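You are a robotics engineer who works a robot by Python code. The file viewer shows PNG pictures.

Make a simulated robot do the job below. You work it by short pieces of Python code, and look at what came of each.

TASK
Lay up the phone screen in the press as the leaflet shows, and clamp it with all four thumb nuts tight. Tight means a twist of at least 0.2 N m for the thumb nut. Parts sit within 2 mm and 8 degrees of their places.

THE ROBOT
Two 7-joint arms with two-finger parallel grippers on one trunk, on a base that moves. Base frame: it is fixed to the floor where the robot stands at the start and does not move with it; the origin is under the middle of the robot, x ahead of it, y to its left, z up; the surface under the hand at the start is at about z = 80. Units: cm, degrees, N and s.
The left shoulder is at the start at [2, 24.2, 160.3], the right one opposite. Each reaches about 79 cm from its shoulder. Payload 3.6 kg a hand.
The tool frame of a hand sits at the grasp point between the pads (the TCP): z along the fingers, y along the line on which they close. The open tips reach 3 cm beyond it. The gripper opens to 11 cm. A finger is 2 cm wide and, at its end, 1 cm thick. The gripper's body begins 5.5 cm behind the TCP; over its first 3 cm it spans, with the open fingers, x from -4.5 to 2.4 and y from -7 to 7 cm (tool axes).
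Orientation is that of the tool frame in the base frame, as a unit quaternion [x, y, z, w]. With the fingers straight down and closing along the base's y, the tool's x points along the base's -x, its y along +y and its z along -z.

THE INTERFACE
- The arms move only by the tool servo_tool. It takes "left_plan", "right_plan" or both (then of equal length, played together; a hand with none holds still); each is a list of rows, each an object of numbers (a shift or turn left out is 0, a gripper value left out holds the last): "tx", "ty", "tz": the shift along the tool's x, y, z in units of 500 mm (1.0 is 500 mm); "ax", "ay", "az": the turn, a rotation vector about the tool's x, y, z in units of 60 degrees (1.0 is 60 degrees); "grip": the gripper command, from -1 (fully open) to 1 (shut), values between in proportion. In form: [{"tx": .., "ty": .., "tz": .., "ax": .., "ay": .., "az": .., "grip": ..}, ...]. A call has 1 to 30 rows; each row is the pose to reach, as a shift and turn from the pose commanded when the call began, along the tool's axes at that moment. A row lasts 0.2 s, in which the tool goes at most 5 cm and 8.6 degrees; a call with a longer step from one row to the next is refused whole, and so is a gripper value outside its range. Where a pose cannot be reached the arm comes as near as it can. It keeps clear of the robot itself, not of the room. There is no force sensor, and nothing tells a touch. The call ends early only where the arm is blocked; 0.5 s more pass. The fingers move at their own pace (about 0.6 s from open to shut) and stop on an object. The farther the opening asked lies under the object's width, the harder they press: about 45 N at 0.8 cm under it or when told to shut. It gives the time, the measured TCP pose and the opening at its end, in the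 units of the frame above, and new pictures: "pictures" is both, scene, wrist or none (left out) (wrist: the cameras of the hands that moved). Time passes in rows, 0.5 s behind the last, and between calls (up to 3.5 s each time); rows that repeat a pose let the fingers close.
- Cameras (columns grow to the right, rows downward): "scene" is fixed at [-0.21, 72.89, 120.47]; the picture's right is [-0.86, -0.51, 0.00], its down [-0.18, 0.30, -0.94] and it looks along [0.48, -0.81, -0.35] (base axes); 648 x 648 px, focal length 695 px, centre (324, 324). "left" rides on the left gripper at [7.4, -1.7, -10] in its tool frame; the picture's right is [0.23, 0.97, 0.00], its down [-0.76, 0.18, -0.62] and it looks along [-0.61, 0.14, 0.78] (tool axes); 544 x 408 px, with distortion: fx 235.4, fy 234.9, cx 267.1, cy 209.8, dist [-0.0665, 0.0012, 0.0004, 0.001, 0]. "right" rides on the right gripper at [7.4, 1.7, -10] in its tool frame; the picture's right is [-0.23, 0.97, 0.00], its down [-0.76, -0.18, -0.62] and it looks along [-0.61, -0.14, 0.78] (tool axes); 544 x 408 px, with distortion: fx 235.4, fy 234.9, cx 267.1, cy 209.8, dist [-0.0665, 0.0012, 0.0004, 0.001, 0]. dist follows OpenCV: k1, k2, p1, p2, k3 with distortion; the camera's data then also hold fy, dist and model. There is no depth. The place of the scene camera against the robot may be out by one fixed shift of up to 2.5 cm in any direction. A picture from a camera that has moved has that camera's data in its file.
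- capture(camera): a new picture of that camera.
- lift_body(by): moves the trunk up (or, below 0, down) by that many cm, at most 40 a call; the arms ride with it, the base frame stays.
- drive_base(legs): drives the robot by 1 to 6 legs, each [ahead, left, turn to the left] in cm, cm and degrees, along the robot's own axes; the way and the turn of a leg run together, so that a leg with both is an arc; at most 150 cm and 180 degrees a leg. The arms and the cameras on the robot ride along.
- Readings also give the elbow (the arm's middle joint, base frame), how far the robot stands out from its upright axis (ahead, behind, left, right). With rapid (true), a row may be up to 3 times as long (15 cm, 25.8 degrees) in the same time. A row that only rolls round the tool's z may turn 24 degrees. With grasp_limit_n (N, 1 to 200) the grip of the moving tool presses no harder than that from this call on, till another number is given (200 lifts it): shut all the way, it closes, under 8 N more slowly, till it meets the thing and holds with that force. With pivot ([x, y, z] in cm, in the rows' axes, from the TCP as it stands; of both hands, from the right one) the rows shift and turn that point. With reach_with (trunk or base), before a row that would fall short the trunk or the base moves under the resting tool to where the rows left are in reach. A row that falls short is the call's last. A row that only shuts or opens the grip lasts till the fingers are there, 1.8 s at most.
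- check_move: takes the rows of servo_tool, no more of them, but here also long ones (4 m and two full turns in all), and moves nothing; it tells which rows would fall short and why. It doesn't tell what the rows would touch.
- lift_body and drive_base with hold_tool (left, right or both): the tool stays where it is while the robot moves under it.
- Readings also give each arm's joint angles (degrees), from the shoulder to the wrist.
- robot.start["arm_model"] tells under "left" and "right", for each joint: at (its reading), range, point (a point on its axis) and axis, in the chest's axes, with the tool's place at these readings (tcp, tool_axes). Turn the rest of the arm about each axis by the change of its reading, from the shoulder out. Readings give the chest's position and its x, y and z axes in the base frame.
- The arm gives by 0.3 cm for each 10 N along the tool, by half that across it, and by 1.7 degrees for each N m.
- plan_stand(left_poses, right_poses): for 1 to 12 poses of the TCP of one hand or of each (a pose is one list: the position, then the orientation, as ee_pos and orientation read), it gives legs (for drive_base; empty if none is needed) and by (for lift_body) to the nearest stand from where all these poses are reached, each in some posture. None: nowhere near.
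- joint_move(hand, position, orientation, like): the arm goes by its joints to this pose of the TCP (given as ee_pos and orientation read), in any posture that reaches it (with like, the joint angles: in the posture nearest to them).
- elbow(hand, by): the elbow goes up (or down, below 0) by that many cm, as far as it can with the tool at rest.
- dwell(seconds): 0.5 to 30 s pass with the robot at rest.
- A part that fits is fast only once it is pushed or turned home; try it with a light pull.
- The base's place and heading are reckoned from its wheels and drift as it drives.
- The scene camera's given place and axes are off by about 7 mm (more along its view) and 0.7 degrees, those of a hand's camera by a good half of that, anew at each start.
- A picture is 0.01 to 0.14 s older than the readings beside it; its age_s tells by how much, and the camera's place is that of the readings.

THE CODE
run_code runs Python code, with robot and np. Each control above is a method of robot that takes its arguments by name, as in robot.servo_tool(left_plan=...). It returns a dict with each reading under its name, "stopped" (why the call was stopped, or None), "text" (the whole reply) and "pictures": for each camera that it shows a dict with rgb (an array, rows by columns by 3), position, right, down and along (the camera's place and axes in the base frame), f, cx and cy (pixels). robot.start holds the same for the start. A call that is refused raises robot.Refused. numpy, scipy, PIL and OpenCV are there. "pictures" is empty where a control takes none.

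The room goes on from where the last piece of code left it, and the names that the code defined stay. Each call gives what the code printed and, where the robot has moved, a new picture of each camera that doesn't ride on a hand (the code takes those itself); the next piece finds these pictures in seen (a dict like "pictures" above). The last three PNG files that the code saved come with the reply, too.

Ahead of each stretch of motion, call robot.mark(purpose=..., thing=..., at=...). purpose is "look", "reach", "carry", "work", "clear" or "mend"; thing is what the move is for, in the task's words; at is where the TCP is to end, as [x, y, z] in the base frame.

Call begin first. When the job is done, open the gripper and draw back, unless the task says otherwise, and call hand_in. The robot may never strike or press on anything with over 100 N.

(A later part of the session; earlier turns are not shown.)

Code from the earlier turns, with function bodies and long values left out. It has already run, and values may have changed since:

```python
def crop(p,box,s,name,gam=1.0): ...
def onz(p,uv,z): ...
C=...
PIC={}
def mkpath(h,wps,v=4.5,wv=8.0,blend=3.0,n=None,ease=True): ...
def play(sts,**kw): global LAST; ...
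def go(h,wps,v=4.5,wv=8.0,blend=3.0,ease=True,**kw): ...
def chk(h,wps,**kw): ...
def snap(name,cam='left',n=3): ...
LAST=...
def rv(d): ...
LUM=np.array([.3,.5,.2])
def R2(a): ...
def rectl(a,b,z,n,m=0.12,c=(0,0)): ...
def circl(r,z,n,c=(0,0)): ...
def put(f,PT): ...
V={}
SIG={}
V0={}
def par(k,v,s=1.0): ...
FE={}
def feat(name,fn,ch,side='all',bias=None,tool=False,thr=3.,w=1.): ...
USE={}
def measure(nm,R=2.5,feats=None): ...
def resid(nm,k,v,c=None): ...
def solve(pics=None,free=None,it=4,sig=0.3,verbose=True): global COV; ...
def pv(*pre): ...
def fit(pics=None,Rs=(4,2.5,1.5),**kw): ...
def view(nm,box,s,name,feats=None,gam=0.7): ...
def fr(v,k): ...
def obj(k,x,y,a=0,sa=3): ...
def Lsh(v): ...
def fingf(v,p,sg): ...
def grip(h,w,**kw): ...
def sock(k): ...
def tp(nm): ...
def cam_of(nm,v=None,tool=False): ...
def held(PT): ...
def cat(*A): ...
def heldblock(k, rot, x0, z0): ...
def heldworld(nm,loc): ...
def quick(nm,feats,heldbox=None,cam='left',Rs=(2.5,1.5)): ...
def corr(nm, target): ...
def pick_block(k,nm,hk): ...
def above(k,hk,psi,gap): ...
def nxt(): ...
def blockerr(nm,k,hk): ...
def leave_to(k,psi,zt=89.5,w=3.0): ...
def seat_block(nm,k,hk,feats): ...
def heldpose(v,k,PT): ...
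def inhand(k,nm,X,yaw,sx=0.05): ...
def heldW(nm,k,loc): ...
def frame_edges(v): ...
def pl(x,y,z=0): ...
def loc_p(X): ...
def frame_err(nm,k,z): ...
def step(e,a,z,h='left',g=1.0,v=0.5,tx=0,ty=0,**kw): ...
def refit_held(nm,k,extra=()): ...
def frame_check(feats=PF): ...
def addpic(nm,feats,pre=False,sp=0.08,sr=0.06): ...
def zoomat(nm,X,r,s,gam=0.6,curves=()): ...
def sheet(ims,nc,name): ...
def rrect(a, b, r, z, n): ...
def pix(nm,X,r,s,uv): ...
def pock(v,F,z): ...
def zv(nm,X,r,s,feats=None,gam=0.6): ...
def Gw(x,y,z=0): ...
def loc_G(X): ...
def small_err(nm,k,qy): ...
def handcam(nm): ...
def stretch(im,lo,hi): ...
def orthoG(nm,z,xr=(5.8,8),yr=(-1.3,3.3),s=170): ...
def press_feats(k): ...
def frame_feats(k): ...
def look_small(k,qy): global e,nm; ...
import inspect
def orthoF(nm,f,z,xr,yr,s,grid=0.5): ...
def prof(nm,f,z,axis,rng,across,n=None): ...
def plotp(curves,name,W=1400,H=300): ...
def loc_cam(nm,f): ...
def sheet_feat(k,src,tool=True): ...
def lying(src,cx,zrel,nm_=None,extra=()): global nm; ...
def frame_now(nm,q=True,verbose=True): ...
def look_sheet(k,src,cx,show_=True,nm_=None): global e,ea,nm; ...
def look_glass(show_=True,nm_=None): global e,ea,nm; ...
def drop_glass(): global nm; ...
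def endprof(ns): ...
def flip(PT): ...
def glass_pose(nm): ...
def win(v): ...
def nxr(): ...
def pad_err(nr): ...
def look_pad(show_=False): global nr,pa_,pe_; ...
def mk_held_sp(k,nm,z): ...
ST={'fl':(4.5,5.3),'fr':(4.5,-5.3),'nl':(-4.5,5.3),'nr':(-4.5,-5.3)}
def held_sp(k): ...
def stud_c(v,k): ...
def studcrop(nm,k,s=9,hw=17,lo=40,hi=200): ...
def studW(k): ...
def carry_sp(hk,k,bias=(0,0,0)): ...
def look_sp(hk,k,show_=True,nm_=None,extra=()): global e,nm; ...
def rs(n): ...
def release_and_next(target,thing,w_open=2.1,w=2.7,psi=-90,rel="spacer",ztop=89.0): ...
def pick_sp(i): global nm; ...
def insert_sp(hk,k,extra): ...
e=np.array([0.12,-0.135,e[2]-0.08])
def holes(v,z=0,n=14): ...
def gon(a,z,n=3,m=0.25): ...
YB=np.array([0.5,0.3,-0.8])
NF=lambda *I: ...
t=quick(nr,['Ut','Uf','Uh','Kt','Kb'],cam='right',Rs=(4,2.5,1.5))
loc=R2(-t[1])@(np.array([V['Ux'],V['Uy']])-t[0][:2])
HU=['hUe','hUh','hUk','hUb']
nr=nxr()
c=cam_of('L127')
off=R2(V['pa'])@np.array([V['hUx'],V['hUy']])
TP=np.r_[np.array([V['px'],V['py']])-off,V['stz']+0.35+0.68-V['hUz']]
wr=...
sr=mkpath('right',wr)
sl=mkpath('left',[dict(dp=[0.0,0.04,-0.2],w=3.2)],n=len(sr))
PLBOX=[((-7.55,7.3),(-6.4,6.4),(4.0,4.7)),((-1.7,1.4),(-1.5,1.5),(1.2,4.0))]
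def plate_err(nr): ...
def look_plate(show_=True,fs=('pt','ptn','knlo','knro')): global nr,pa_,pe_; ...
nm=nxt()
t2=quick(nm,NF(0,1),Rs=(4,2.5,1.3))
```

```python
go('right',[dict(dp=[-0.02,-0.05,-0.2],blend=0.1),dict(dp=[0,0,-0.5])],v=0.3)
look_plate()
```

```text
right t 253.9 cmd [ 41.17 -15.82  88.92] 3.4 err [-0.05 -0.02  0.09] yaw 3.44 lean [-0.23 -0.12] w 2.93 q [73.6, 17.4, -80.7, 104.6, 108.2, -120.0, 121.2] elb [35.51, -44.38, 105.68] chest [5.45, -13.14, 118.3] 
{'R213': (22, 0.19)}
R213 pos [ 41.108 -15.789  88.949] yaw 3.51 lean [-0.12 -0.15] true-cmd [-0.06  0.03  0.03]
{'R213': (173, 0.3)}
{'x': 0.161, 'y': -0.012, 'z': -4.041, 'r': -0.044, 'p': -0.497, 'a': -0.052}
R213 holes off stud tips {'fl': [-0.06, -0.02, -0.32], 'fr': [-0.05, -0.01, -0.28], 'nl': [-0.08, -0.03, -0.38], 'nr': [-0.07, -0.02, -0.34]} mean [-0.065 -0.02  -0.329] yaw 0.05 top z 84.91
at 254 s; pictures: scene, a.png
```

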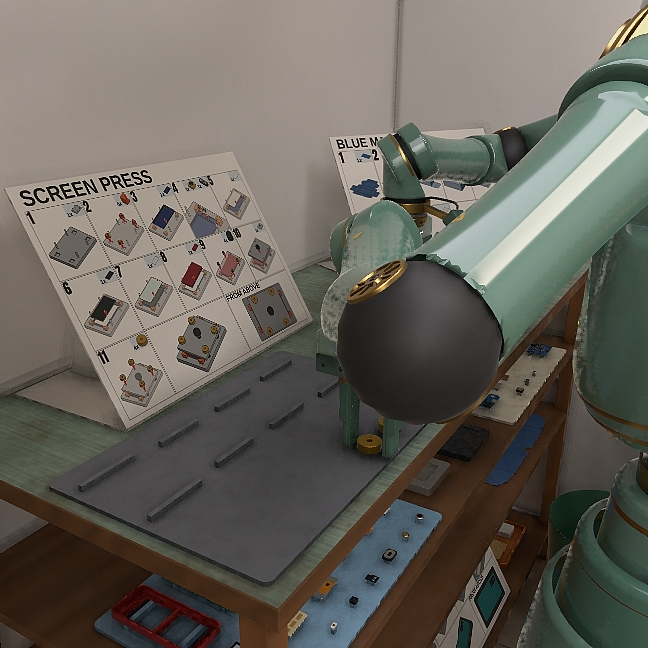

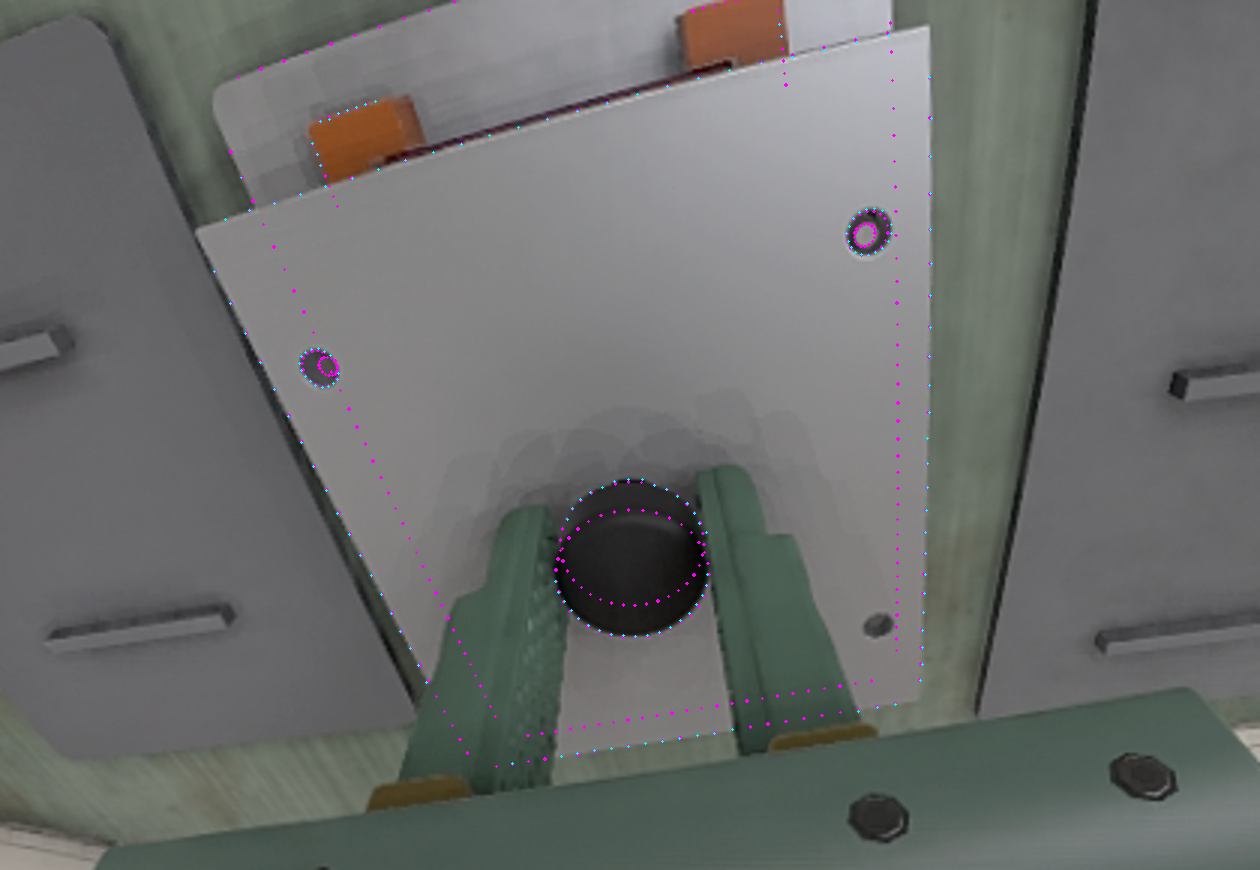

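```python
go('right',[dict(dp=[0.05,0.01,-0.4],v=0.4,blend=0.2),dict(dp=[0,0,-1.0],v=0.45)])
look_plate()
```

```text
right t 255.2 cmd [ 41.22 -15.81  87.52] 3.4 err [0.06 0.05 0.11] yaw 3.44 lean [-0.23 -0.01] w 2.93 q [71.9, 17.3, -80.8, 103.4, 105.7, -119.0, 119.4] elb [35.05, -44.08, 104.69] chest [5.45, -13.14, 118.3] 
{'R214': (22, 0.12)}
R214 pos [ 41.239 -15.798  87.636] yaw 3.52 lean [-0.14 -0.1 ] true-cmd [0.02 0.01 0.11]
{'R214': (167, 0.3)}
{'x': 0.154, 'y': -0.016, 'z': -4.048, 'r': -0.02, 'p': -0.466, 'a': -0.062}
R214 holes off stud tips {'fl': [0.06, -0.03, -1.63], 'fr': [0.07, -0.02, -1.61], 'nl': [0.04, -0.04, -1.68], 'nr': [0.05, -0.03, -1.66]} mean [ 0.057 -0.029 -1.649] yaw 0.05 top z 83.59
at 255 s; pictures: scene, a.png
```

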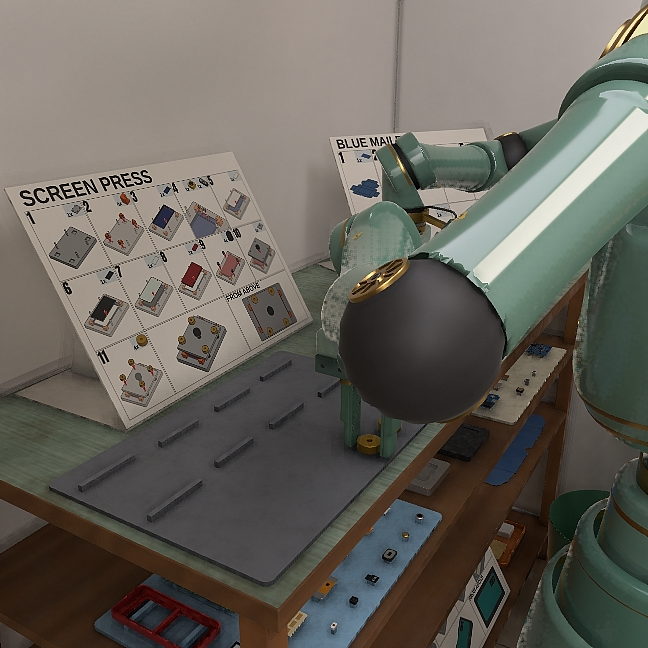

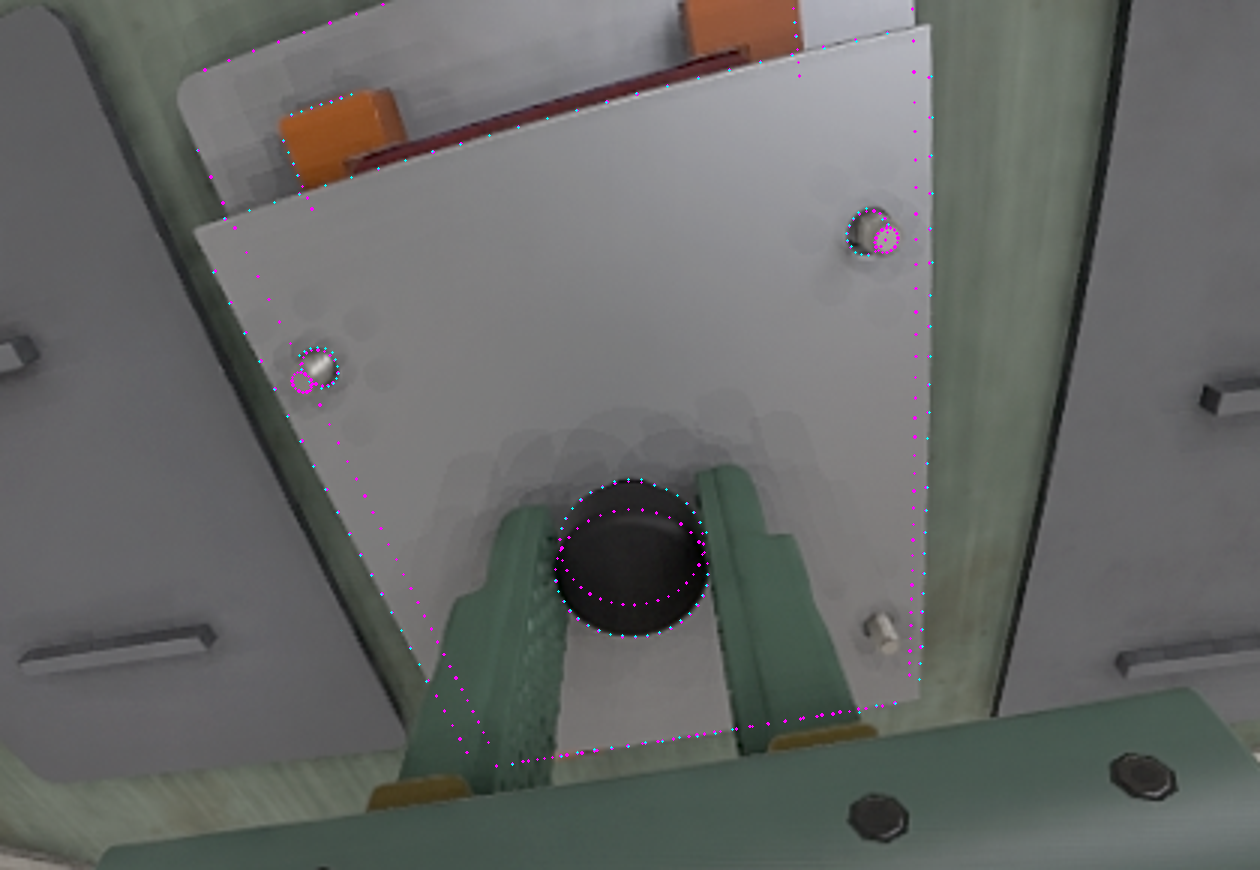

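```python
robot.mark(purpose="clear", thing="top plate", at=[36,-43,98])
grip('right',4.0)
nr=nxr(); quick(nr,['pt','ptn','knlo','knro'],cam='right',Rs=(4,2,1.3))
par('Wx',V['px'],0.1); par('Wy',V['py'],0.1); par('Wa',V['pa'],0.5); par('Wz',83.55,0.15)
feat('Wf',lambda v,p: put(fr(v,'W'),rectl(v['Ul'],v['Uw'],v['Wz'],[24,24,24,24],.05)),None,'all',None,thr=2.5)
feat('WK',lambda v,p: put(fr(v,'W'),circl(v['Kr'],v['Wz']+v['Kz']-v['Uz']-0.05,36)),-LUM,'far','b_s',thr=3)
feat('Wb',lambda v,p: put(fr(v,'W'),circl(v['Kr'],v['Wz']+v['Kz']-v['Uz']-v['Kh'],36)),-LUM,'near','b_s',thr=3)
USE[nr]+=['Wf','WK','Wb','Tnl']; fit([nr],Rs=(3,2,1.3),free=lambda u:u in('Wx','Wy','Wa','Wz') or u.startswith(nr+'_')); print('plate',loc_p([V['Wx'],V['Wy'],V['Wz']]).round(3),V['Wz'],round(V['Wa']-V['pa'],2)); rs(nr)
go('right',[dict(dp=[0,0,3.2],v=2.0,blend=1.0),dict(p=[40.5,-19,93],blend=3),dict(p=[36,-43,98],psi=8)])
robot.mark(purpose="reach", thing="thumb nut", at=list(C['left']['p']))
nm=nxt(); t=quick(nm,NF(0,1),Rs=(4,2.5,1.3)); d=np.array([V['N0x'],V['N0y'],84.0])-t[0]; print(d)
grip('left',0.0,grasp_limit_n=12)
def held_nut(k):
    feat(k+'t',lambda v,p: heldpose(v,k,gon(v['nuta'],0)),YB,'near','b_N',tool=True,thr=3)
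    feat(k+'b',lambda v,p: heldpose(v,k,gon(v['nuta'],-v['nuth'])),YB,'far','b_N',tool=True,thr=2)
    feat(k+'h',lambda v,p: heldpose(v,k,circl(v['nutH'],0,16)),-LUM,'all',None,tool=True,thr=3)
    return [k+'t',k+'b',k+'h']
def fit_held_nut(k,x,z):
    global nm
    for s,v_,sg in zip('xyzrpa',[x,-0.01,z,0,0.0,0],[0.1,0.03,0.035,0.3,0.5,1.0]): par(k+s,v_,sg)
    nm=nxt(); snap(nm); addpic(nm,held_nut(k)); fit([nm],Rs=(3,2,1.3),free=lambda u:u in [k+s for s in 'xyzrpa']); print({s:round(float(V[k+s]),3) for s in 'xyzrpa'})
    view(nm,(200,110,330,240),6,'b.png')
fit_held_nut('hn0',-d[1],V['nutZ']-t[0][2])
nr=nxr(); snap(nr,'right'); crop(PIC[nr],(0,0,544,408),2,'a.png',gam=0.8)
```

```text
right t 255.8 cmd [ 41.22 -15.81  87.52] 3.4 err [0.03 0.01 0.07] yaw 3.55 lean [-0.23 -0.12] w 3.96 q [71.8, 17.4, -80.8, 103.4, 105.7, -118.9, 119.3] elb [35.05, -44.08, 104.69] chest [5.44, -13.09, 118.4] 
{'R215': (30, 0.15)}
R215 pos [ 41.205 -15.838  87.591] yaw 3.54 lean [-0.17 -0.1 ] true-cmd [-0.01 -0.03  0.07]
{'R215': (140, 0.28)}
plate [[ 0.044 -0.048  2.106]] 83.58094874345936 0.12
R215 {'pt': (15, 0.04, 0.49), 'knlo': (3, 0.2, 0.28), 'knro': (13, -0.02, 0.34), 'Wf': (62, -0.16, 0.41), 'WK': (17, 0.11, 0.14), 'Wb': (14, -0.11, 0.46), 'Tnl': (16, 0.07, 0.1)}
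right t 258.2 cmd [ 36. -43.  98.] 8.0 err [-0.09 -0.38 -0.05] yaw 7.57 lean [-0.23 -0.02] w 3.96 q [74.6, 72.1, -65.4, 133.2, 125.9, -118.5, 91.7] elb [18.72, -66.26, 113.9] chest [5.43, -13.11, 118.39] 
{'L143': (83, 0.17)}
L143 pos [30.673 13.673 83.905] yaw -90.04 lean [ 0.17 -0.15] true-cmd [-0.09  0.11 -0.06]
[ 0.05027006 -0.06866203  0.09530253]
left t 259.0 cmd [30.76 13.56 83.96] -90.0 err [-0.14 -0.03 -0.03] yaw -89.92 lean [0.16 0.  ] w 2.61 q [33.0, 65.0, -53.4, 136.4, 90.3, -108.6, 7.9] elb [15.4, 38.15, 105.06] chest [5.4, -13.11, 118.39] 
{'L144': (49, 0.18)}
{'x': -0.014, 'y': -0.024, 'z': -2.22, 'r': 0.001, 'p': -0.069, 'a': -0.008}
at 259 s; pictures: scene, b.png, a.png
```

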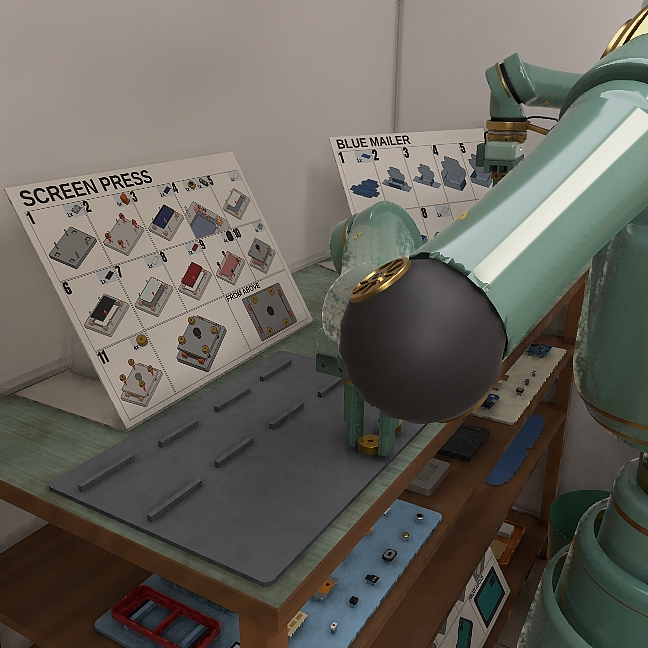

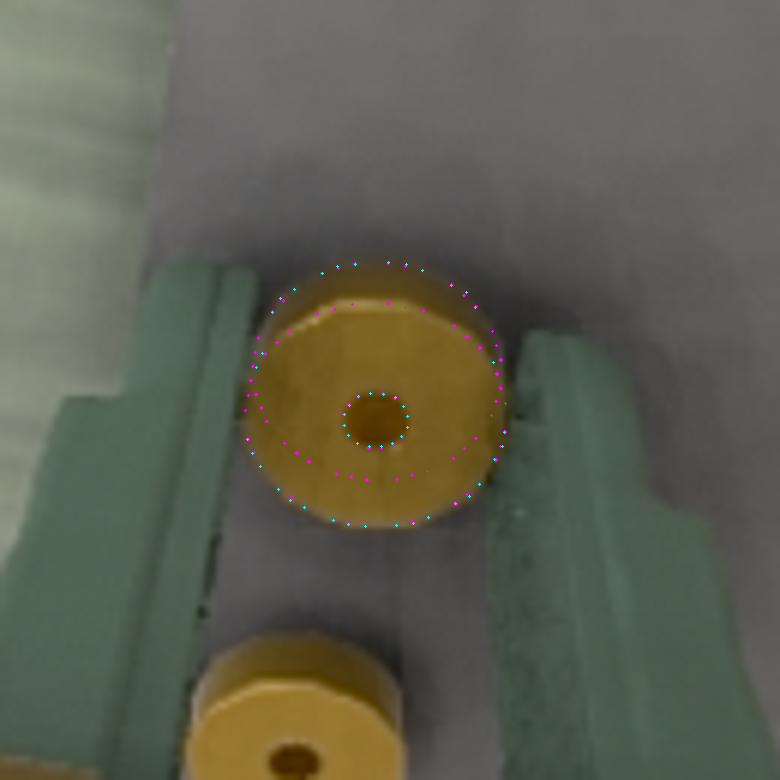

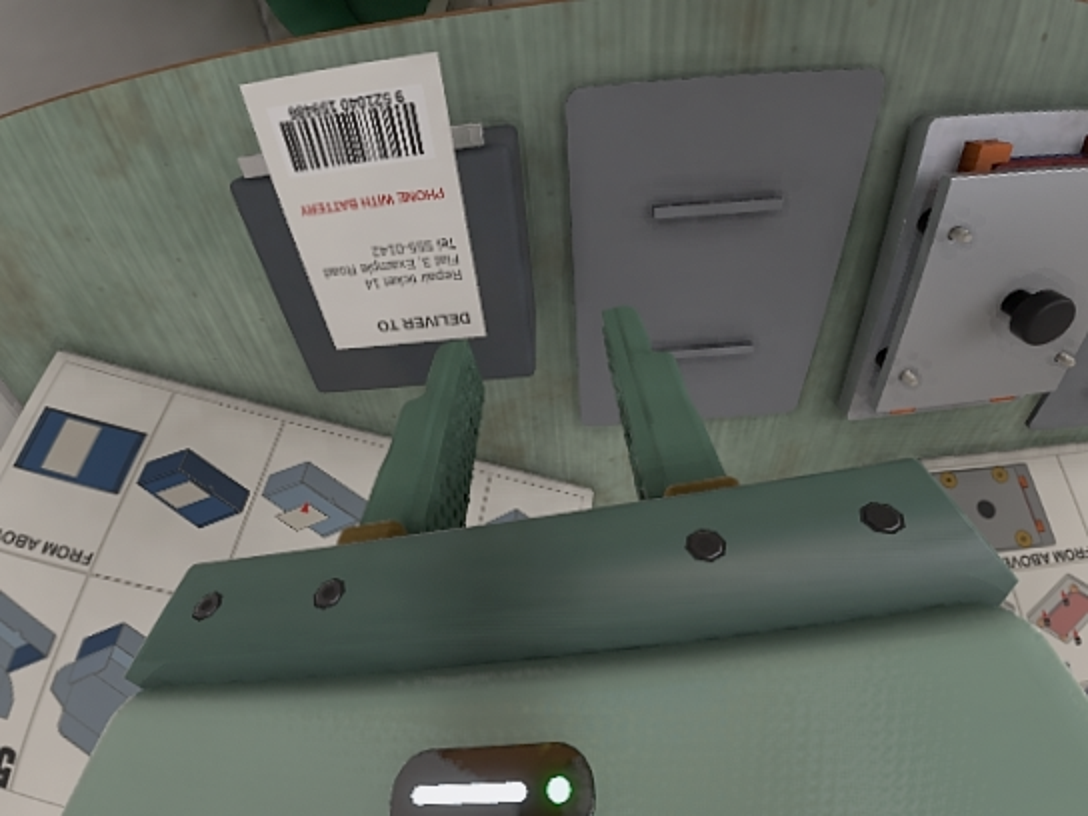

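```python
NUTS={}   # stud -> top z of a nut standing there
def hidden(c,P_,F):
    cp=loc_p(c['position'])[0]; L=loc_p(P_); hid=np.zeros(len(L),bool); wz=V['Wz']-V['pz']; w0=loc_p([V['Wx'],V['Wy'],0])[0]
    def at(z): t=(z-L[:,2])/(cp[2]-L[:,2]); return L[:,:2]+(cp[:2]-L[:,:2])*t[:,None], t>0.002
    if F.get('low'):
        for z in (wz,wz-0.35,wz-0.7):
            q,ok=at(z); hid|=ok&(np.abs(q[:,0]-w0[0])<V['Ul']/2+0.15)&(np.abs(q[:,1]-w0[1])<V['Uw']/2+0.15)
    if not F.get('knob'):
        for z in np.linspace(wz+1.6,wz+2.75,4):
            q,ok=at(z); hid|=ok&(np.linalg.norm(q-w0[:2],axis=1)<1.65)
    for k,zt in NUTS.items():
        if F.get('own')==k: continue
        for z in np.linspace(zt-0.9,zt,3)-V['pz']:
            q,ok=at(z); hid|=ok&(np.linalg.norm(q-np.array(ST[k]),axis=1)<1.5)
    return hid
src=inspect.getsource(measure).replace("        for bx in p.get('ign',[])","        if p.get('plate') and not F['tool']: ok&=~hidden(c,P_,F)\n        for bx in p.get('ign',[])")
exec(src)
for k in ['pt','ptn','knlo','knro','kfl2o','kfro','Qt','Qb']: FE[k]['low']=True
FE['WK']['knob']=FE['Wb']['knob']=True
feat('Wf',lambda v,p: put(fr(v,'W'),rectl(v['Ul'],v['Uw'],v['Wz'],[24,24,24,24],.05)),None,'far',None,thr=2.5)
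feat('Wn',lambda v,p: put(fr(v,'W'),rectl(v['Ul'],v['Uw'],v['Wz'],[24,24,24,24],.05)),LUM,'near',None,thr=2.5)
PW=['pt','ptn','knlo','knro','kfl2o','kfro','Wf','Wn','WK','Wb']
NH=1.25
def look_top(k=None,hk=None,show_=True,extra=(),loose=False,nm_=None):
    global nm,e
    if nm_ is None: nm=nxt(); snap(nm)
    else: nm=nm_
    PIC[nm]['plate']=True
    if hk: z=-V[hk+'z']; PIC[nm]['held']=[((-1.35,1.35),(-1.3,1.3),(z,z+0.9))]
    fs=PW+['T'+s for s in ST if s not in NUTS and (s!=k)]+list(extra)
    addpic(nm,fs)
    if loose:
        for i,s_ in ((0,0.4),(1,0.4),(5,1.5)): SIG[f'{nm}_{i}']=s_
    fit([nm],Rs=(8,5,3,1.5) if loose else (5,3,1.5),free=lambda u:u.startswith(nm+'_')); t=tp(nm)
    print(nm,'pos',t[0].round(3),'yaw',round(t[1],2),'lean',t[2].round(2),'true-cmd',(t[0]-PIC[nm]['cmd']['p']).round(2),'vs reading',[round(float(V[f'{nm}_{i}']),2) for i in range(6)])
    if k: e=t[0]-studW(k); print('TCP off stud',e.round(3))
    if hk:
        USE[nm]+=[hk+a for a in 'tbh']; fit([nm],Rs=(3,2,1.3),free=lambda u:u in [hk+s for s in 'xyzrpa'])
        e=heldW(nm,hk,[0,0,-NH])[0]-studW(k); print('nut bottom off stud tip',e.round(3),'in hand',[round(float(V[hk+s]),3) for s in 'xyzrpa'])
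    if show_: view(nm,(0,0,544,300),2.4,'a.png')
def carry_nut(hk,k,psi,bias=(0,0,0),zc=90.3):
    S=studW(k); off=R2(psi)@np.array([V[hk+'x'],V[hk+'y']]); T=np.r_[S[:2]-off,S[2]+0.3+NH-V[hk+'z']]+np.array(bias)
    robot.mark(purpose="carry", thing="thumb nut", at=[T[0],T[1],T[2]-0.4])
    p=C['left']['p']; u=(T-p)*[1,1,0]; u/=np.linalg.norm(u)
    wp=[dict(dp=[0,0,2.2],v=2.0,blend=0.8),dict(p=np.r_[(p+u*3)[:2],zc],blend=3),dict(p=np.r_[(T-u*1.5)[:2],zc],psi=psi-5,blend=1.5),dict(p=T+[0,0,0.7],psi=psi,v=1.5,blend=0.35),dict(p=T,v=0.6)]
    go('left',wp)
S=studW('nl'); chk('left',[dict(dp=[0,0,6]),dict(p=[S[0],S[1],90.3],psi=30),dict(p=[S[0],S[1],88.0]),dict(psi=-300)])
carry_nut('hn0','nl',30,bias=(0.03,-0.04,0))
look_top('nl','hn0')
```

```text
every row is in reach
left t 263.3 cmd [ 36.56 -10.77  88.33] 30.0 err [-0.13 -0.09 -0.15] yaw 29.66 lean [ 0.03 -0.11] w 2.61 q [74.1, 18.7, -85.7, 113.5, 106.6, -117.5, 162.1] elb [35.12, 17.9, 105.95] chest [5.41, -13.11, 118.45] 
{'L145': (146, 0.32)}
L145 pos [ 36.494 -10.771  88.331] yaw 29.67 lean [-0.01 -0.04] true-cmd [-0.07 -0.    0.  ] vs reading [-0.0, 0.08, 0.08, 0.04, 0.01, -0.04]
TCP off stud [-0.039 -0.016  3.774]
{'L145': (194, 0.3)}
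nut bottom off stud tip [-0.035 -0.035  0.302] in hand [-0.003, -0.016, -2.222, 0.0, 0.065, -0.026]
at 263 s; pictures: scene, a.png
```

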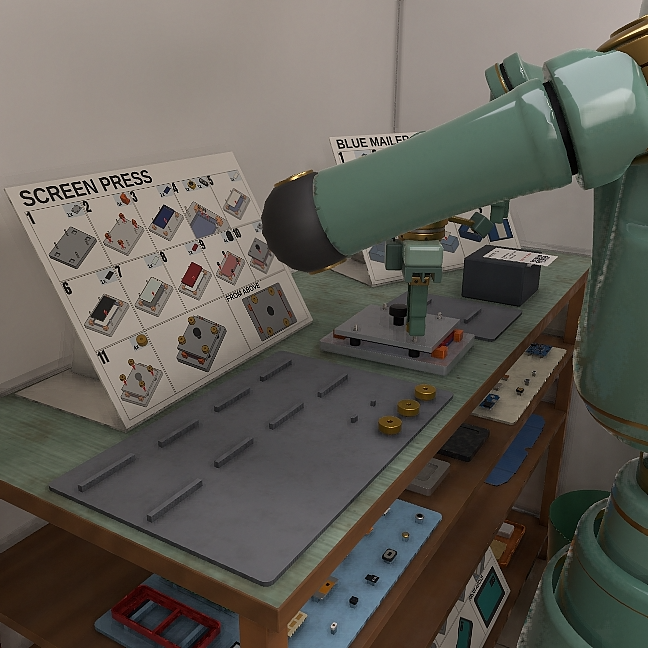

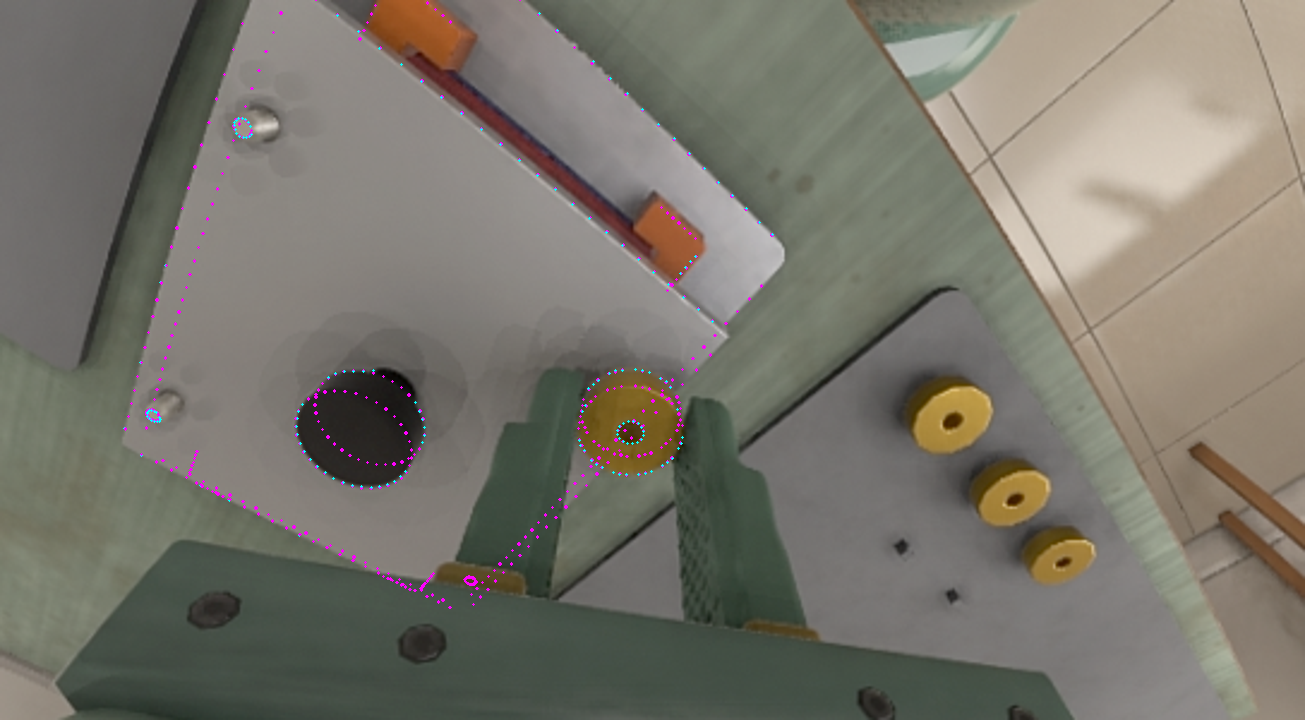

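```python
go('left',[dict(dp=[0.02,0.025,-0.2],blend=0.1),dict(dp=[0,0,-0.38])],v=0.3)
look_top('nl','hn0',False); rs(nm)
```

```text
left t 264.2 cmd [ 36.58 -10.74  87.75] 30.0 err [-0.07 -0.04 -0.02] yaw 29.66 lean [ 0.03 -0.11] w 2.61 q [73.2, 18.7, -85.9, 113.1, 105.4, -117.0, 161.4] elb [35.01, 18.07, 104.91] chest [5.42, -13.11, 118.45] 
{'L146': (145, 0.29)}
L146 pos [ 36.497 -10.785  87.73 ] yaw 29.57 lean [-0.01  0.01] true-cmd [-0.09 -0.04 -0.02] vs reading [-0.04, 0.01, 0.05, -0.01, 0.04, 0.07]
TCP off stud [-0.036 -0.03   3.173]
{'L146': (193, 0.27)}
nut bottom off stud tip [-0.029 -0.044 -0.3  ] in hand [0.001, -0.016, -2.222, -0.006, 0.087, -0.111]
L146 {'pt': (3, -0.29, 0.01), 'ptn': (16, -0.22, 0.24), 'knlo': (4, 0.18, 0.06), 'Wf': (37, -0.15, 0.17), 'Wn': (22, 0.38, 0.16), 'WK': (20, 0.26, 0.19), 'Wb': (11, -0.01, 0.39), 'Tfr': (16, 0.02, 0.21), 'Tnr': (15, -0.0, 0.32), 'hn0t': (18, 0.05, 0.22), 'hn0b': (15, 0.09, 0.49), 'hn0h': (16, 0.1, 0.12)}
at 264 s; pictures: scene
```

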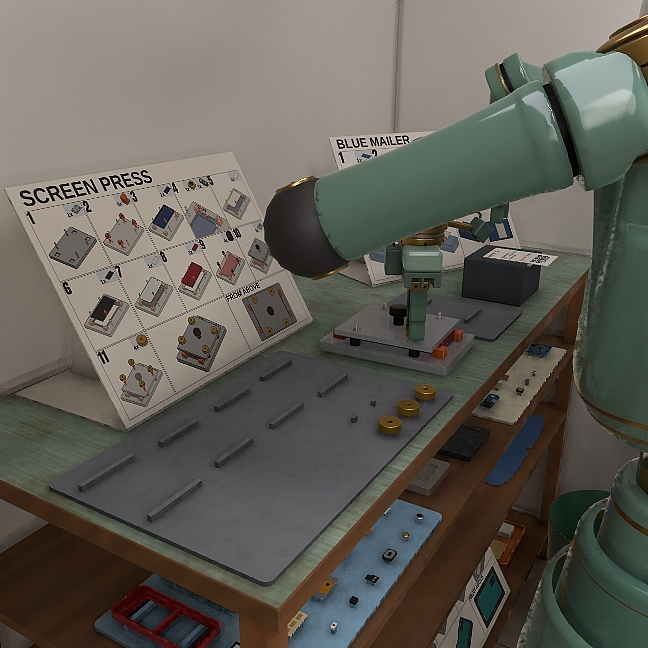

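```python
go('left',[dict(dp=[0.01,0.02,-0.25])],v=0.25)
look_top('nl','hn0',False)
snap('S','scene',n=4); crop(PIC['S'],(380,295,455,365),10,'a.png',gam=0.8)
```

```text
left t 264.8 cmd [ 36.59 -10.72  87.5 ] 30.0 err [-0.09 -0.07  0.17] yaw 29.66 lean [0. 0.] w 2.61 q [73.1, 18.7, -85.9, 112.9, 105.2, -116.9, 161.2] elb [35.01, 18.07, 104.91] chest [5.4, -13.22, 118.43] 
{'L147': (140, 0.31)}
L147 pos [ 36.499 -10.757  87.637] yaw 29.56 lean [-0.05  0.01] true-cmd [-0.09 -0.03  0.14] vs reading [-0.06, 0.07, -0.02, 0.02, -0.02, -0.02]
TCP off stud [-3.400e-02 -1.000e-03  3.079e+00]
{'L147': (188, 0.3)}
nut bottom off stud tip [-0.037 -0.022 -0.401] in hand [-0.009, -0.019, -2.231, 0.016, 0.048, -0.059]
at 265 s; pictures: scene, a.png
```

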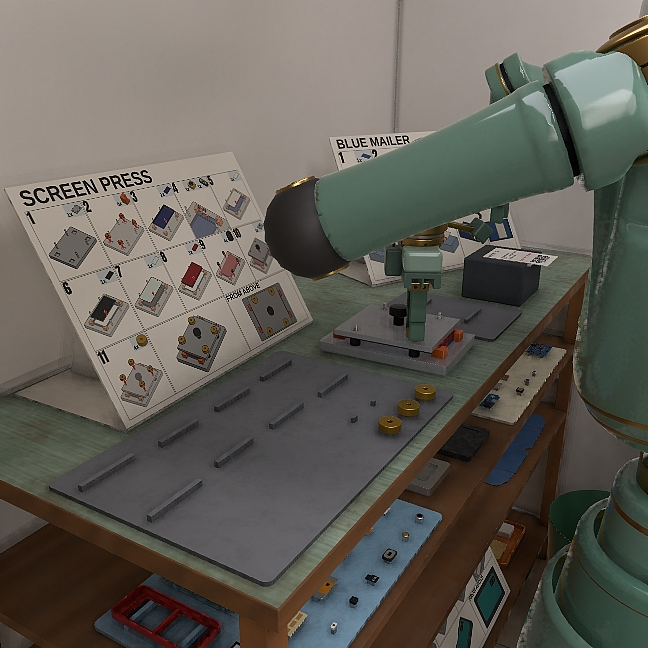

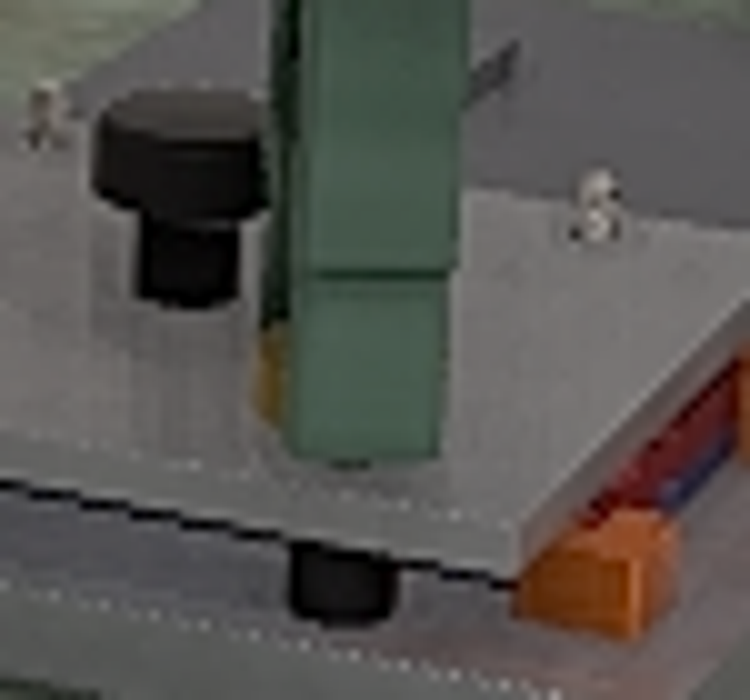

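```python
def roll(dpsi,rate=23.5,ease=True,**kw):
    c=C['left']; n=int(np.ceil(abs(dpsi)/rate+(0.9 if ease else 0))); wt=np.ones(n)
    if ease and n>=3: wt[0]=0.55; wt[-1]=0.55
    u=np.cumsum(wt)/wt.sum(); assert np.abs(np.diff(np.r_[0,u])*dpsi).max()<=23.9
    return play({'left':np.array([np.r_[c['p'],c['psi']+dpsi*x,0,c['w']] for x in u])},**kw)
robot.mark(purpose="work", thing="thumb nut", at=list(C['left']['p']))
roll(-330,rate=17)
look_top('nl','hn0',True,loose=True)
```

```text
left t 269.4 cmd [ 36.59 -10.72  87.5 ] -300.0 err [-0.11 -0.08 -0.06] yaw 59.74 lean [-0.4  -0.23] w 2.61 q [56.4, 15.2, -68.7, 113.0, 109.9, -142.8, -160.9] elb [31.07, 16.43, 98.1] chest [5.38, -13.29, 118.28] 
{'L148': (167, 0.73)}
L148 pos [ 36.48  -10.792  87.577] yaw 59.74 lean [-0.21 -0.14] true-cmd [-0.11 -0.07  0.08] vs reading [-0.0, 0.01, 0.09, 0.03, -0.09, -0.06]
TCP off stud [-0.052 -0.037  3.02 ]
{'L148': (212, 0.56)}
nut bottom off stud tip [-0.036 -0.026 -0.464] in hand [0.033, -0.016, -2.234, 0.024, 0.091, -0.375]
at 269 s; pictures: scene, a.png
```

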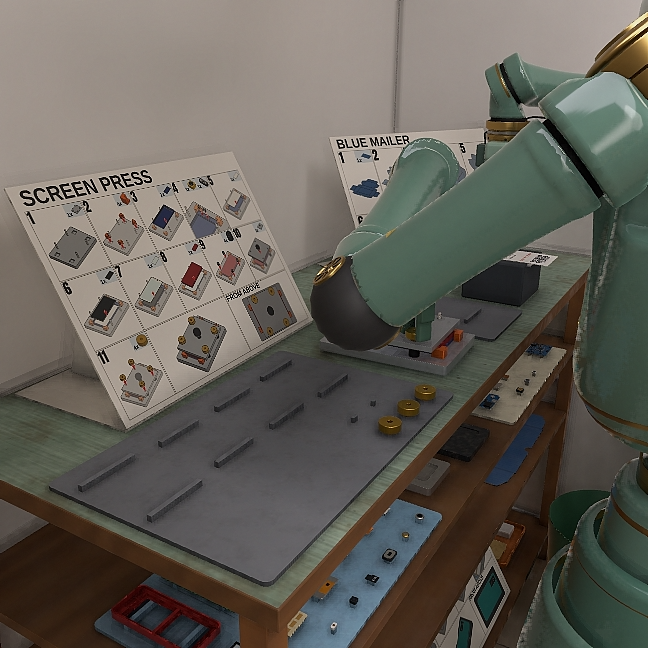

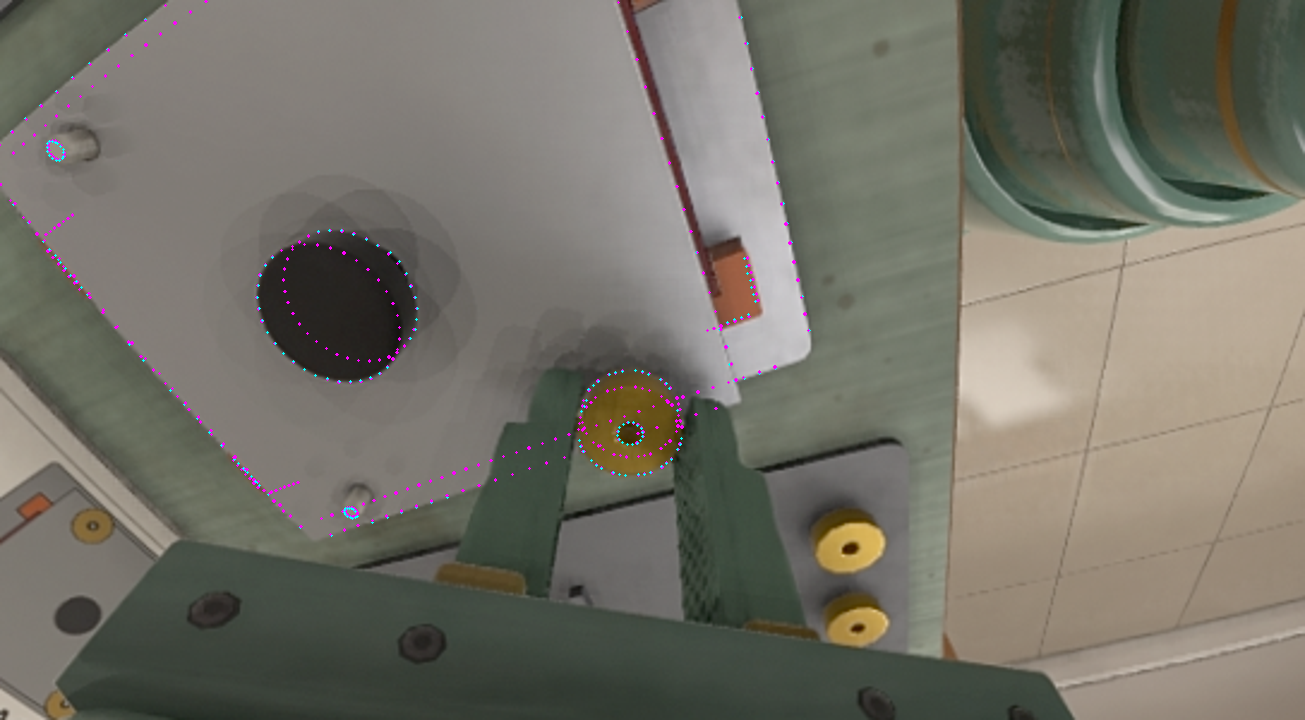

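```python
rs('L148')
par('Wr',0,0.3); par('Wp',0,0.3); par('Kr2',V['Kr'],0.05); par('Kdz',V['Kz']-V['Uz']-0.05,0.1); par('Kdb',V['Kz']-V['Uz']-V['Kh'],0.1); par('b_Wn',0,0.3); par('b_Wf',0,0.2)
def putW(v,PT):
    Rm=rv([0,0,v['Wa']])@rv([v['Wr'],v['Wp'],0]); return PT[0]@Rm.T+[v['Wx'],v['Wy'],v['Wz']],PT[1]@Rm.T
feat('Wf',lambda v,p: putW(v,rectl(v['Ul'],v['Uw'],0,[24,24,24,24],.05)),None,'far','b_Wf',thr=2.5)
feat('Wn',lambda v,p: putW(v,rectl(v['Ul'],v['Uw'],0,[24,24,24,24],.05)),LUM,'near','b_Wn',thr=2.5,w=0.3)
feat('WK',lambda v,p: putW(v,circl(v['Kr2'],v['Kdz'],36)),-LUM,'far','b_s',thr=3); FE['WK']['knob']=True
feat('Wb',lambda v,p: putW(v,circl(v['Kr2'],v['Kdb'],36)),-LUM,'near','b_s',thr=3,w=0.3); FE['Wb']['knob']=True
ps=['L145','L146','L147','L148']
PIC['R215']['plate']=True; USE['R215']=['pt','ptn','knlo','knro','Wf','WK','Wb','Tnl']
PIC[nr]['plate']=True; addpic(nr,['pt','ptn','knlo','knro','Wf','Wn','WK','Wb','Tnr','Tfr','Tfl'],sp=0.2,sr=0.15)
fit([nr],Rs=(6,3,1.5),free=lambda u:u.startswith(nr+'_'))
fit(ps+['R215',nr],Rs=(3,2,1.3),free=lambda u:u in('Wx','Wy','Wa','Wz','Wr','Wp','Kr2','Kdz','Kdb','b_Wn','b_Wf') or u.split('_')[0] in ps+['R215',nr])
print({k:(round(float(V[k]),3),round(float(COV[k]),3)) for k in COV if '_' not in k or k[0]=='b'}); print('plate',loc_p([V['Wx'],V['Wy'],V['Wz']]).round(3),round(V['Wa']-V['pa'],2))
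for n in ps: rs(n); t=tp(n); print((t[0]-studW('nl')).round(3),round(t[1],2),t[2].round(2))
view('L148',(0,0,380,260),3.4,'a.png')
```

```text
L148 {'pt': (19, -0.44, 0.14), 'knlo': (11, 1.0, 0.31), 'kfl2o': (7, 0.96, 0.11), 'kfro': (7, 1.01, 0.12), 'Wf': (53, -0.51, 0.42), 'WK': (20, 0.07, 0.12), 'Wb': (15, -0.4, 0.44), 'Tfl': (14, -0.2, 0.45), 'Tfr': (16, -0.16, 0.45), 'hn0t': (18, 0.06, 0.2), 'hn0b': (16, 0.18, 0.5), 'hn0h': (16, 0.11, 0.15)}
{'R216': (215, 0.33)}
{'L145': (196, 0.19), 'L146': (193, 0.22), 'L147': (190, 0.25), 'L148': (203, 0.27), 'R215': (109, 0.15), 'R216': (214, 0.21)}
{'Kdb': (1.531, 0.027), 'Kdz': (2.657, 0.019), 'Kr2': (1.451, 0.006), 'Wa': (3.435, 0.045), 'Wp': (-0.018, 0.066), 'Wr': (0.101, 0.065), 'Wx': (41.37, 0.007), 'Wy': (-15.827, 0.004), 'Wz': (83.617, 0.018), 'b_Wf': (-0.061, 0.124), 'b_Wn': (-0.338, 0.14)}
plate [[ 0.04  -0.053  2.142]] 0.03
L145 {'pt': (3, -0.02, 0.05), 'ptn': (16, -0.08, 0.33), 'knlo': (4, 0.44, 0.07), 'Wf': (39, 0.01, 0.12), 'Wn': (22, 0.09, 0.05), 'WK': (20, 0.03, 0.15), 'Wb': (12, -0.0, 0.36), 'Tfr': (15, -0.05, 0.36), 'Tnr': (15, -0.01, 0.16), 'hn0t': (18, 0.15, 0.28), 'hn0b': (16, -0.3, 0.68), 'hn0h': (16, 0.06, 0.33)}
[-0.025 -0.021  3.769] 29.63 [-0.01 -0.05]
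L146 {'pt': (3, -0.15, 0.01), 'ptn': (16, -0.04, 0.25), 'knlo': (4, 0.33, 0.05), 'Wf': (36, 0.03, 0.14), 'Wn': (22, 0.12, 0.06), 'WK': (20, -0.0, 0.19), 'Wb': (11, 0.07, 0.42), 'Tfr': (16, 0.02, 0.23), 'Tnr': (15, 0.03, 0.25), 'hn0t': (18, 0.19, 0.27), 'hn0b': (16, -0.21, 0.65), 'hn0h': (16, 0.11, 0.29)}
[-0.024 -0.037  3.165] 29.55 [-0.01  0.01]
L147 {'pt': (3, -0.05, 0.02), 'ptn': (16, -0.11, 0.15), 'knlo': (4, 0.45, 0.13), 'Wf': (36, 0.04, 0.11), 'Wn': (22, 0.14, 0.07), 'WK': (20, -0.02, 0.17), 'Wb': (11, 0.15, 0.41), 'Tfr': (15, -0.09, 0.26), 'Tnr': (14, -0.18, 0.13), 'hn0t': (18, 0.34, 0.3), 'hn0b': (15, -0.4, 0.74), 'hn0h': (16, 0.1, 0.47)}
[-0.018 -0.008  3.073] 29.52 [-0.05  0.  ]
L148 {'pt': (19, -0.46, 0.13), 'knlo': (11, 0.96, 0.24), 'Wf': (58, -0.07, 0.29), 'WK': (20, 0.06, 0.15), 'Wb': (15, -0.53, 0.44), 'Tfl': (14, -0.06, 0.14), 'Tfr': (16, -0.1, 0.15), 'hn0t': (18, 0.07, 0.2), 'hn0b': (16, 0.18, 0.5), 'hn0h': (16, 0.11, 0.15)}
[-0.046 -0.039  3.001] 59.7 [-0.32 -0.17]
at 269 s; pictures: a.png
```

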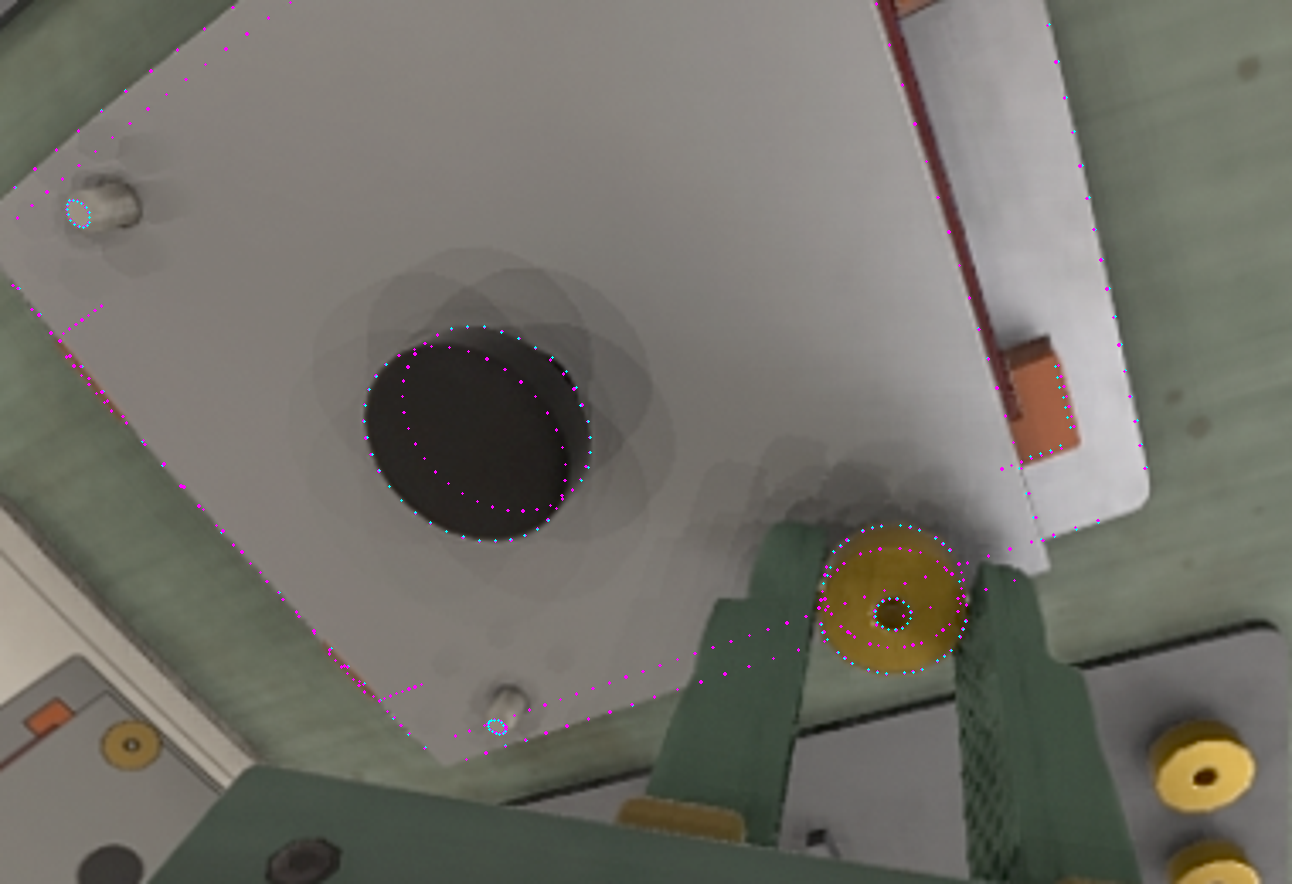

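```python
def rollrows(c,dpsi,rate=23.7,ease=True):
    n=int(np.ceil(abs(dpsi)/rate+(0.8 if ease else 0))); wt=np.ones(n)
    if ease and n>=3: wt[0]=0.6; wt[-1]=0.6
    u=np.cumsum(wt)/wt.sum(); assert np.abs(np.diff(np.r_[0,u])*dpsi).max()<=23.95
    return [np.r_[c[:3],c[3]+dpsi*x,0,c[5]] for x in u]
def regrip(back,dp=(0,0,-0.09),w=3.6,F=12,quiet=False):
    c=C['left']; s=np.r_[c['p'],c['psi'],0,w]; st=[s.copy()]
    if np.any(dp): s[:3]+=dp; st.append(s.copy())
    st+=rollrows(s,back); s=st[-1].copy(); s[5]=0.0; st.append(s)
    return play({'left':np.array(st)},grasp_limit_n=F)
def nut_state(k,hk,show_=False,loose=True):
    global nm
    for s_,sg in zip('xyzrpa',[0.15,0.05,0.15,0.1,0.1,12]): SIG[hk+s_]=sg; V0[hk+s_]=V[hk+s_]
    V0[hk+'r']=V0[hk+'p']=0
    nm=nxt(); snap(nm); PIC[nm]['plate']=True; z=-V[hk+'z']; PIC[nm]['held']=[((-1.35,1.35),(-1.3,1.3),(z,z+0.9))]
    addpic(nm,[f for f in PW if not f.startswith('k')]+['T'+s for s in ST if s not in NUTS and s!=k]+[f'U{s}t' for s in NUTS if s!=k and f'U{s}t' in FE],sp=0.12,sr=0.1)
    if loose:
        for i,s_ in ((0,0.4),(1,0.4),(5,1.5)): SIG[f'{nm}_{i}']=s_
    fit([nm],Rs=(8,5,3,1.5),free=lambda u:u.startswith(nm+'_')); t=tp(nm); S=studW(k)
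    # the nut on its stud: height and angle only
    u='u'+nm; par(u+'z',t[0][2]+V[hk+'z'],0.2); par(u+'x',S[0],0.02); par(u+'y',S[1],0.02)
    best=None
    for a0 in (0,10,20):
        par(u+'a',t[1]+a0,10); V[u+'z']=V0[u+'z']
        feat(u+'t',lambda v,p: put(fr(v,u),gon(v['nuta'],v[u+'z'],3,0.2)),YB,'far','b_N',thr=3)
        feat(u+'b',lambda v,p: put(fr(v,u),gon(v['nuta'],v[u+'z']-v['nuth'],3,0.2)),YB,'near','b_N',thr=2,w=0.3)
        feat(u+'h',lambda v,p: put(fr(v,u),circl(v['nutH'],v[u+'z'],16)),-LUM,'all',None,thr=3)
        for a in 'tbh': FE[u+a]['nomask']=True; FE[u+a]['own']=k
        USE[nm]=[f for f in USE[nm] if not f.startswith(u)]+[u+a for a in 'tbh']
        for R in (3,1.5,1.2): measure(nm,R,[u+a for a in 'tbh']); solve([nm],free=lambda q:q.startswith(u),verbose=False)
        r=np.mean(np.minimum(np.abs(resid(nm,u+'t',V,cam_of(nm))),0.6))
        if best is None or r<best[0]: best=(r,{q:V[u+q] for q in 'xyza'})
    for q,x in best[1].items(): V[u+q]=x
    zt=V[u+'z']; V[hk+'z']=zt-t[0][2]; NUTS[k]=zt
    print(f"{nm} psi {C['left']['psi']:.0f} TCP off stud {(t[0]-S)[:2].round(3)} z {t[0][2]:.3f} true-cmd {(t[0]-C['left']['p']).round(2)} yaw lag {(t[1]-C['left']['psi']+180)%360-180:.2f} press moved? {[round(float(V[f'{nm}_{i}']),2) for i in (0,1,5)]} | nut top {zt:.3f} gap {zt-NH-V['Wz']:.3f} in hand z {V[hk+'z']:.2f} angle to jaws {(V[u+'a']-t[1]+15)%30-15:.1f} w {LAST['left_width']}")
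    if show_: view(nm,(200,120,330,230),7,'b.png',feats=[u+a for a in 'tbh'])
    return zt
nut_state('nl','hn0',True)
regrip(330)
nut_state('nl','hn0')
roll(-330)
nut_state('nl','hn0',True)
```

```text
{'L149': (142, 0.27)}
L149 psi -300 TCP off stud [-0.035 -0.046] z 87.534 true-cmd [-0.1  -0.08  0.04] yaw lag -0.26 press moved? [0.01, -0.0, -0.05] | nut top 85.227 gap 0.360 in hand z -2.31 angle to jaws -12.0 w 2.61
left t 274.7 cmd [ 36.59 -10.72  87.41] 30.0 err [-0.04  0.12 -0.05] yaw 29.91 lean [-0.08 -0.14] w 2.56 q [84.8, 18.5, -98.5, 112.9, 103.8, -100.3, 157.3] elb [36.94, 17.95, 110.16] chest [5.38, -13.29, 118.44] 
{'L150': (136, 0.18)}
L150 psi 30 TCP off stud [0.025 0.034] z 87.346 true-cmd [-0.04  0.   -0.06] yaw lag -0.16 press moved? [-0.05, -0.06, -0.04] | nut top 85.227 gap 0.361 in hand z -2.12 angle to jaws -12.8 w 2.56
left t 278.1 cmd [ 36.59 -10.72  87.41] -300.0 err [-0.18 -0.12 -0.11] yaw 59.85 lean [0.04 0.16] w 2.49 q [56.3, 15.1, -69.2, 112.8, 109.1, -142.4, -161.0] elb [30.77, 16.43, 98.11] chest [5.37, -13.26, 118.4] 
{'L151': (142, 0.24)}
L151 psi -300 TCP off stud [-0.075 -0.108] z 87.369 true-cmd [-0.13 -0.14 -0.04] yaw lag 0.12 press moved? [0.01, -0.13, 0.25] | nut top 85.129 gap 0.262 in hand z -2.24 angle to jaws 9.7 w 2.49
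at 278 s; pictures: scene, b.png
```

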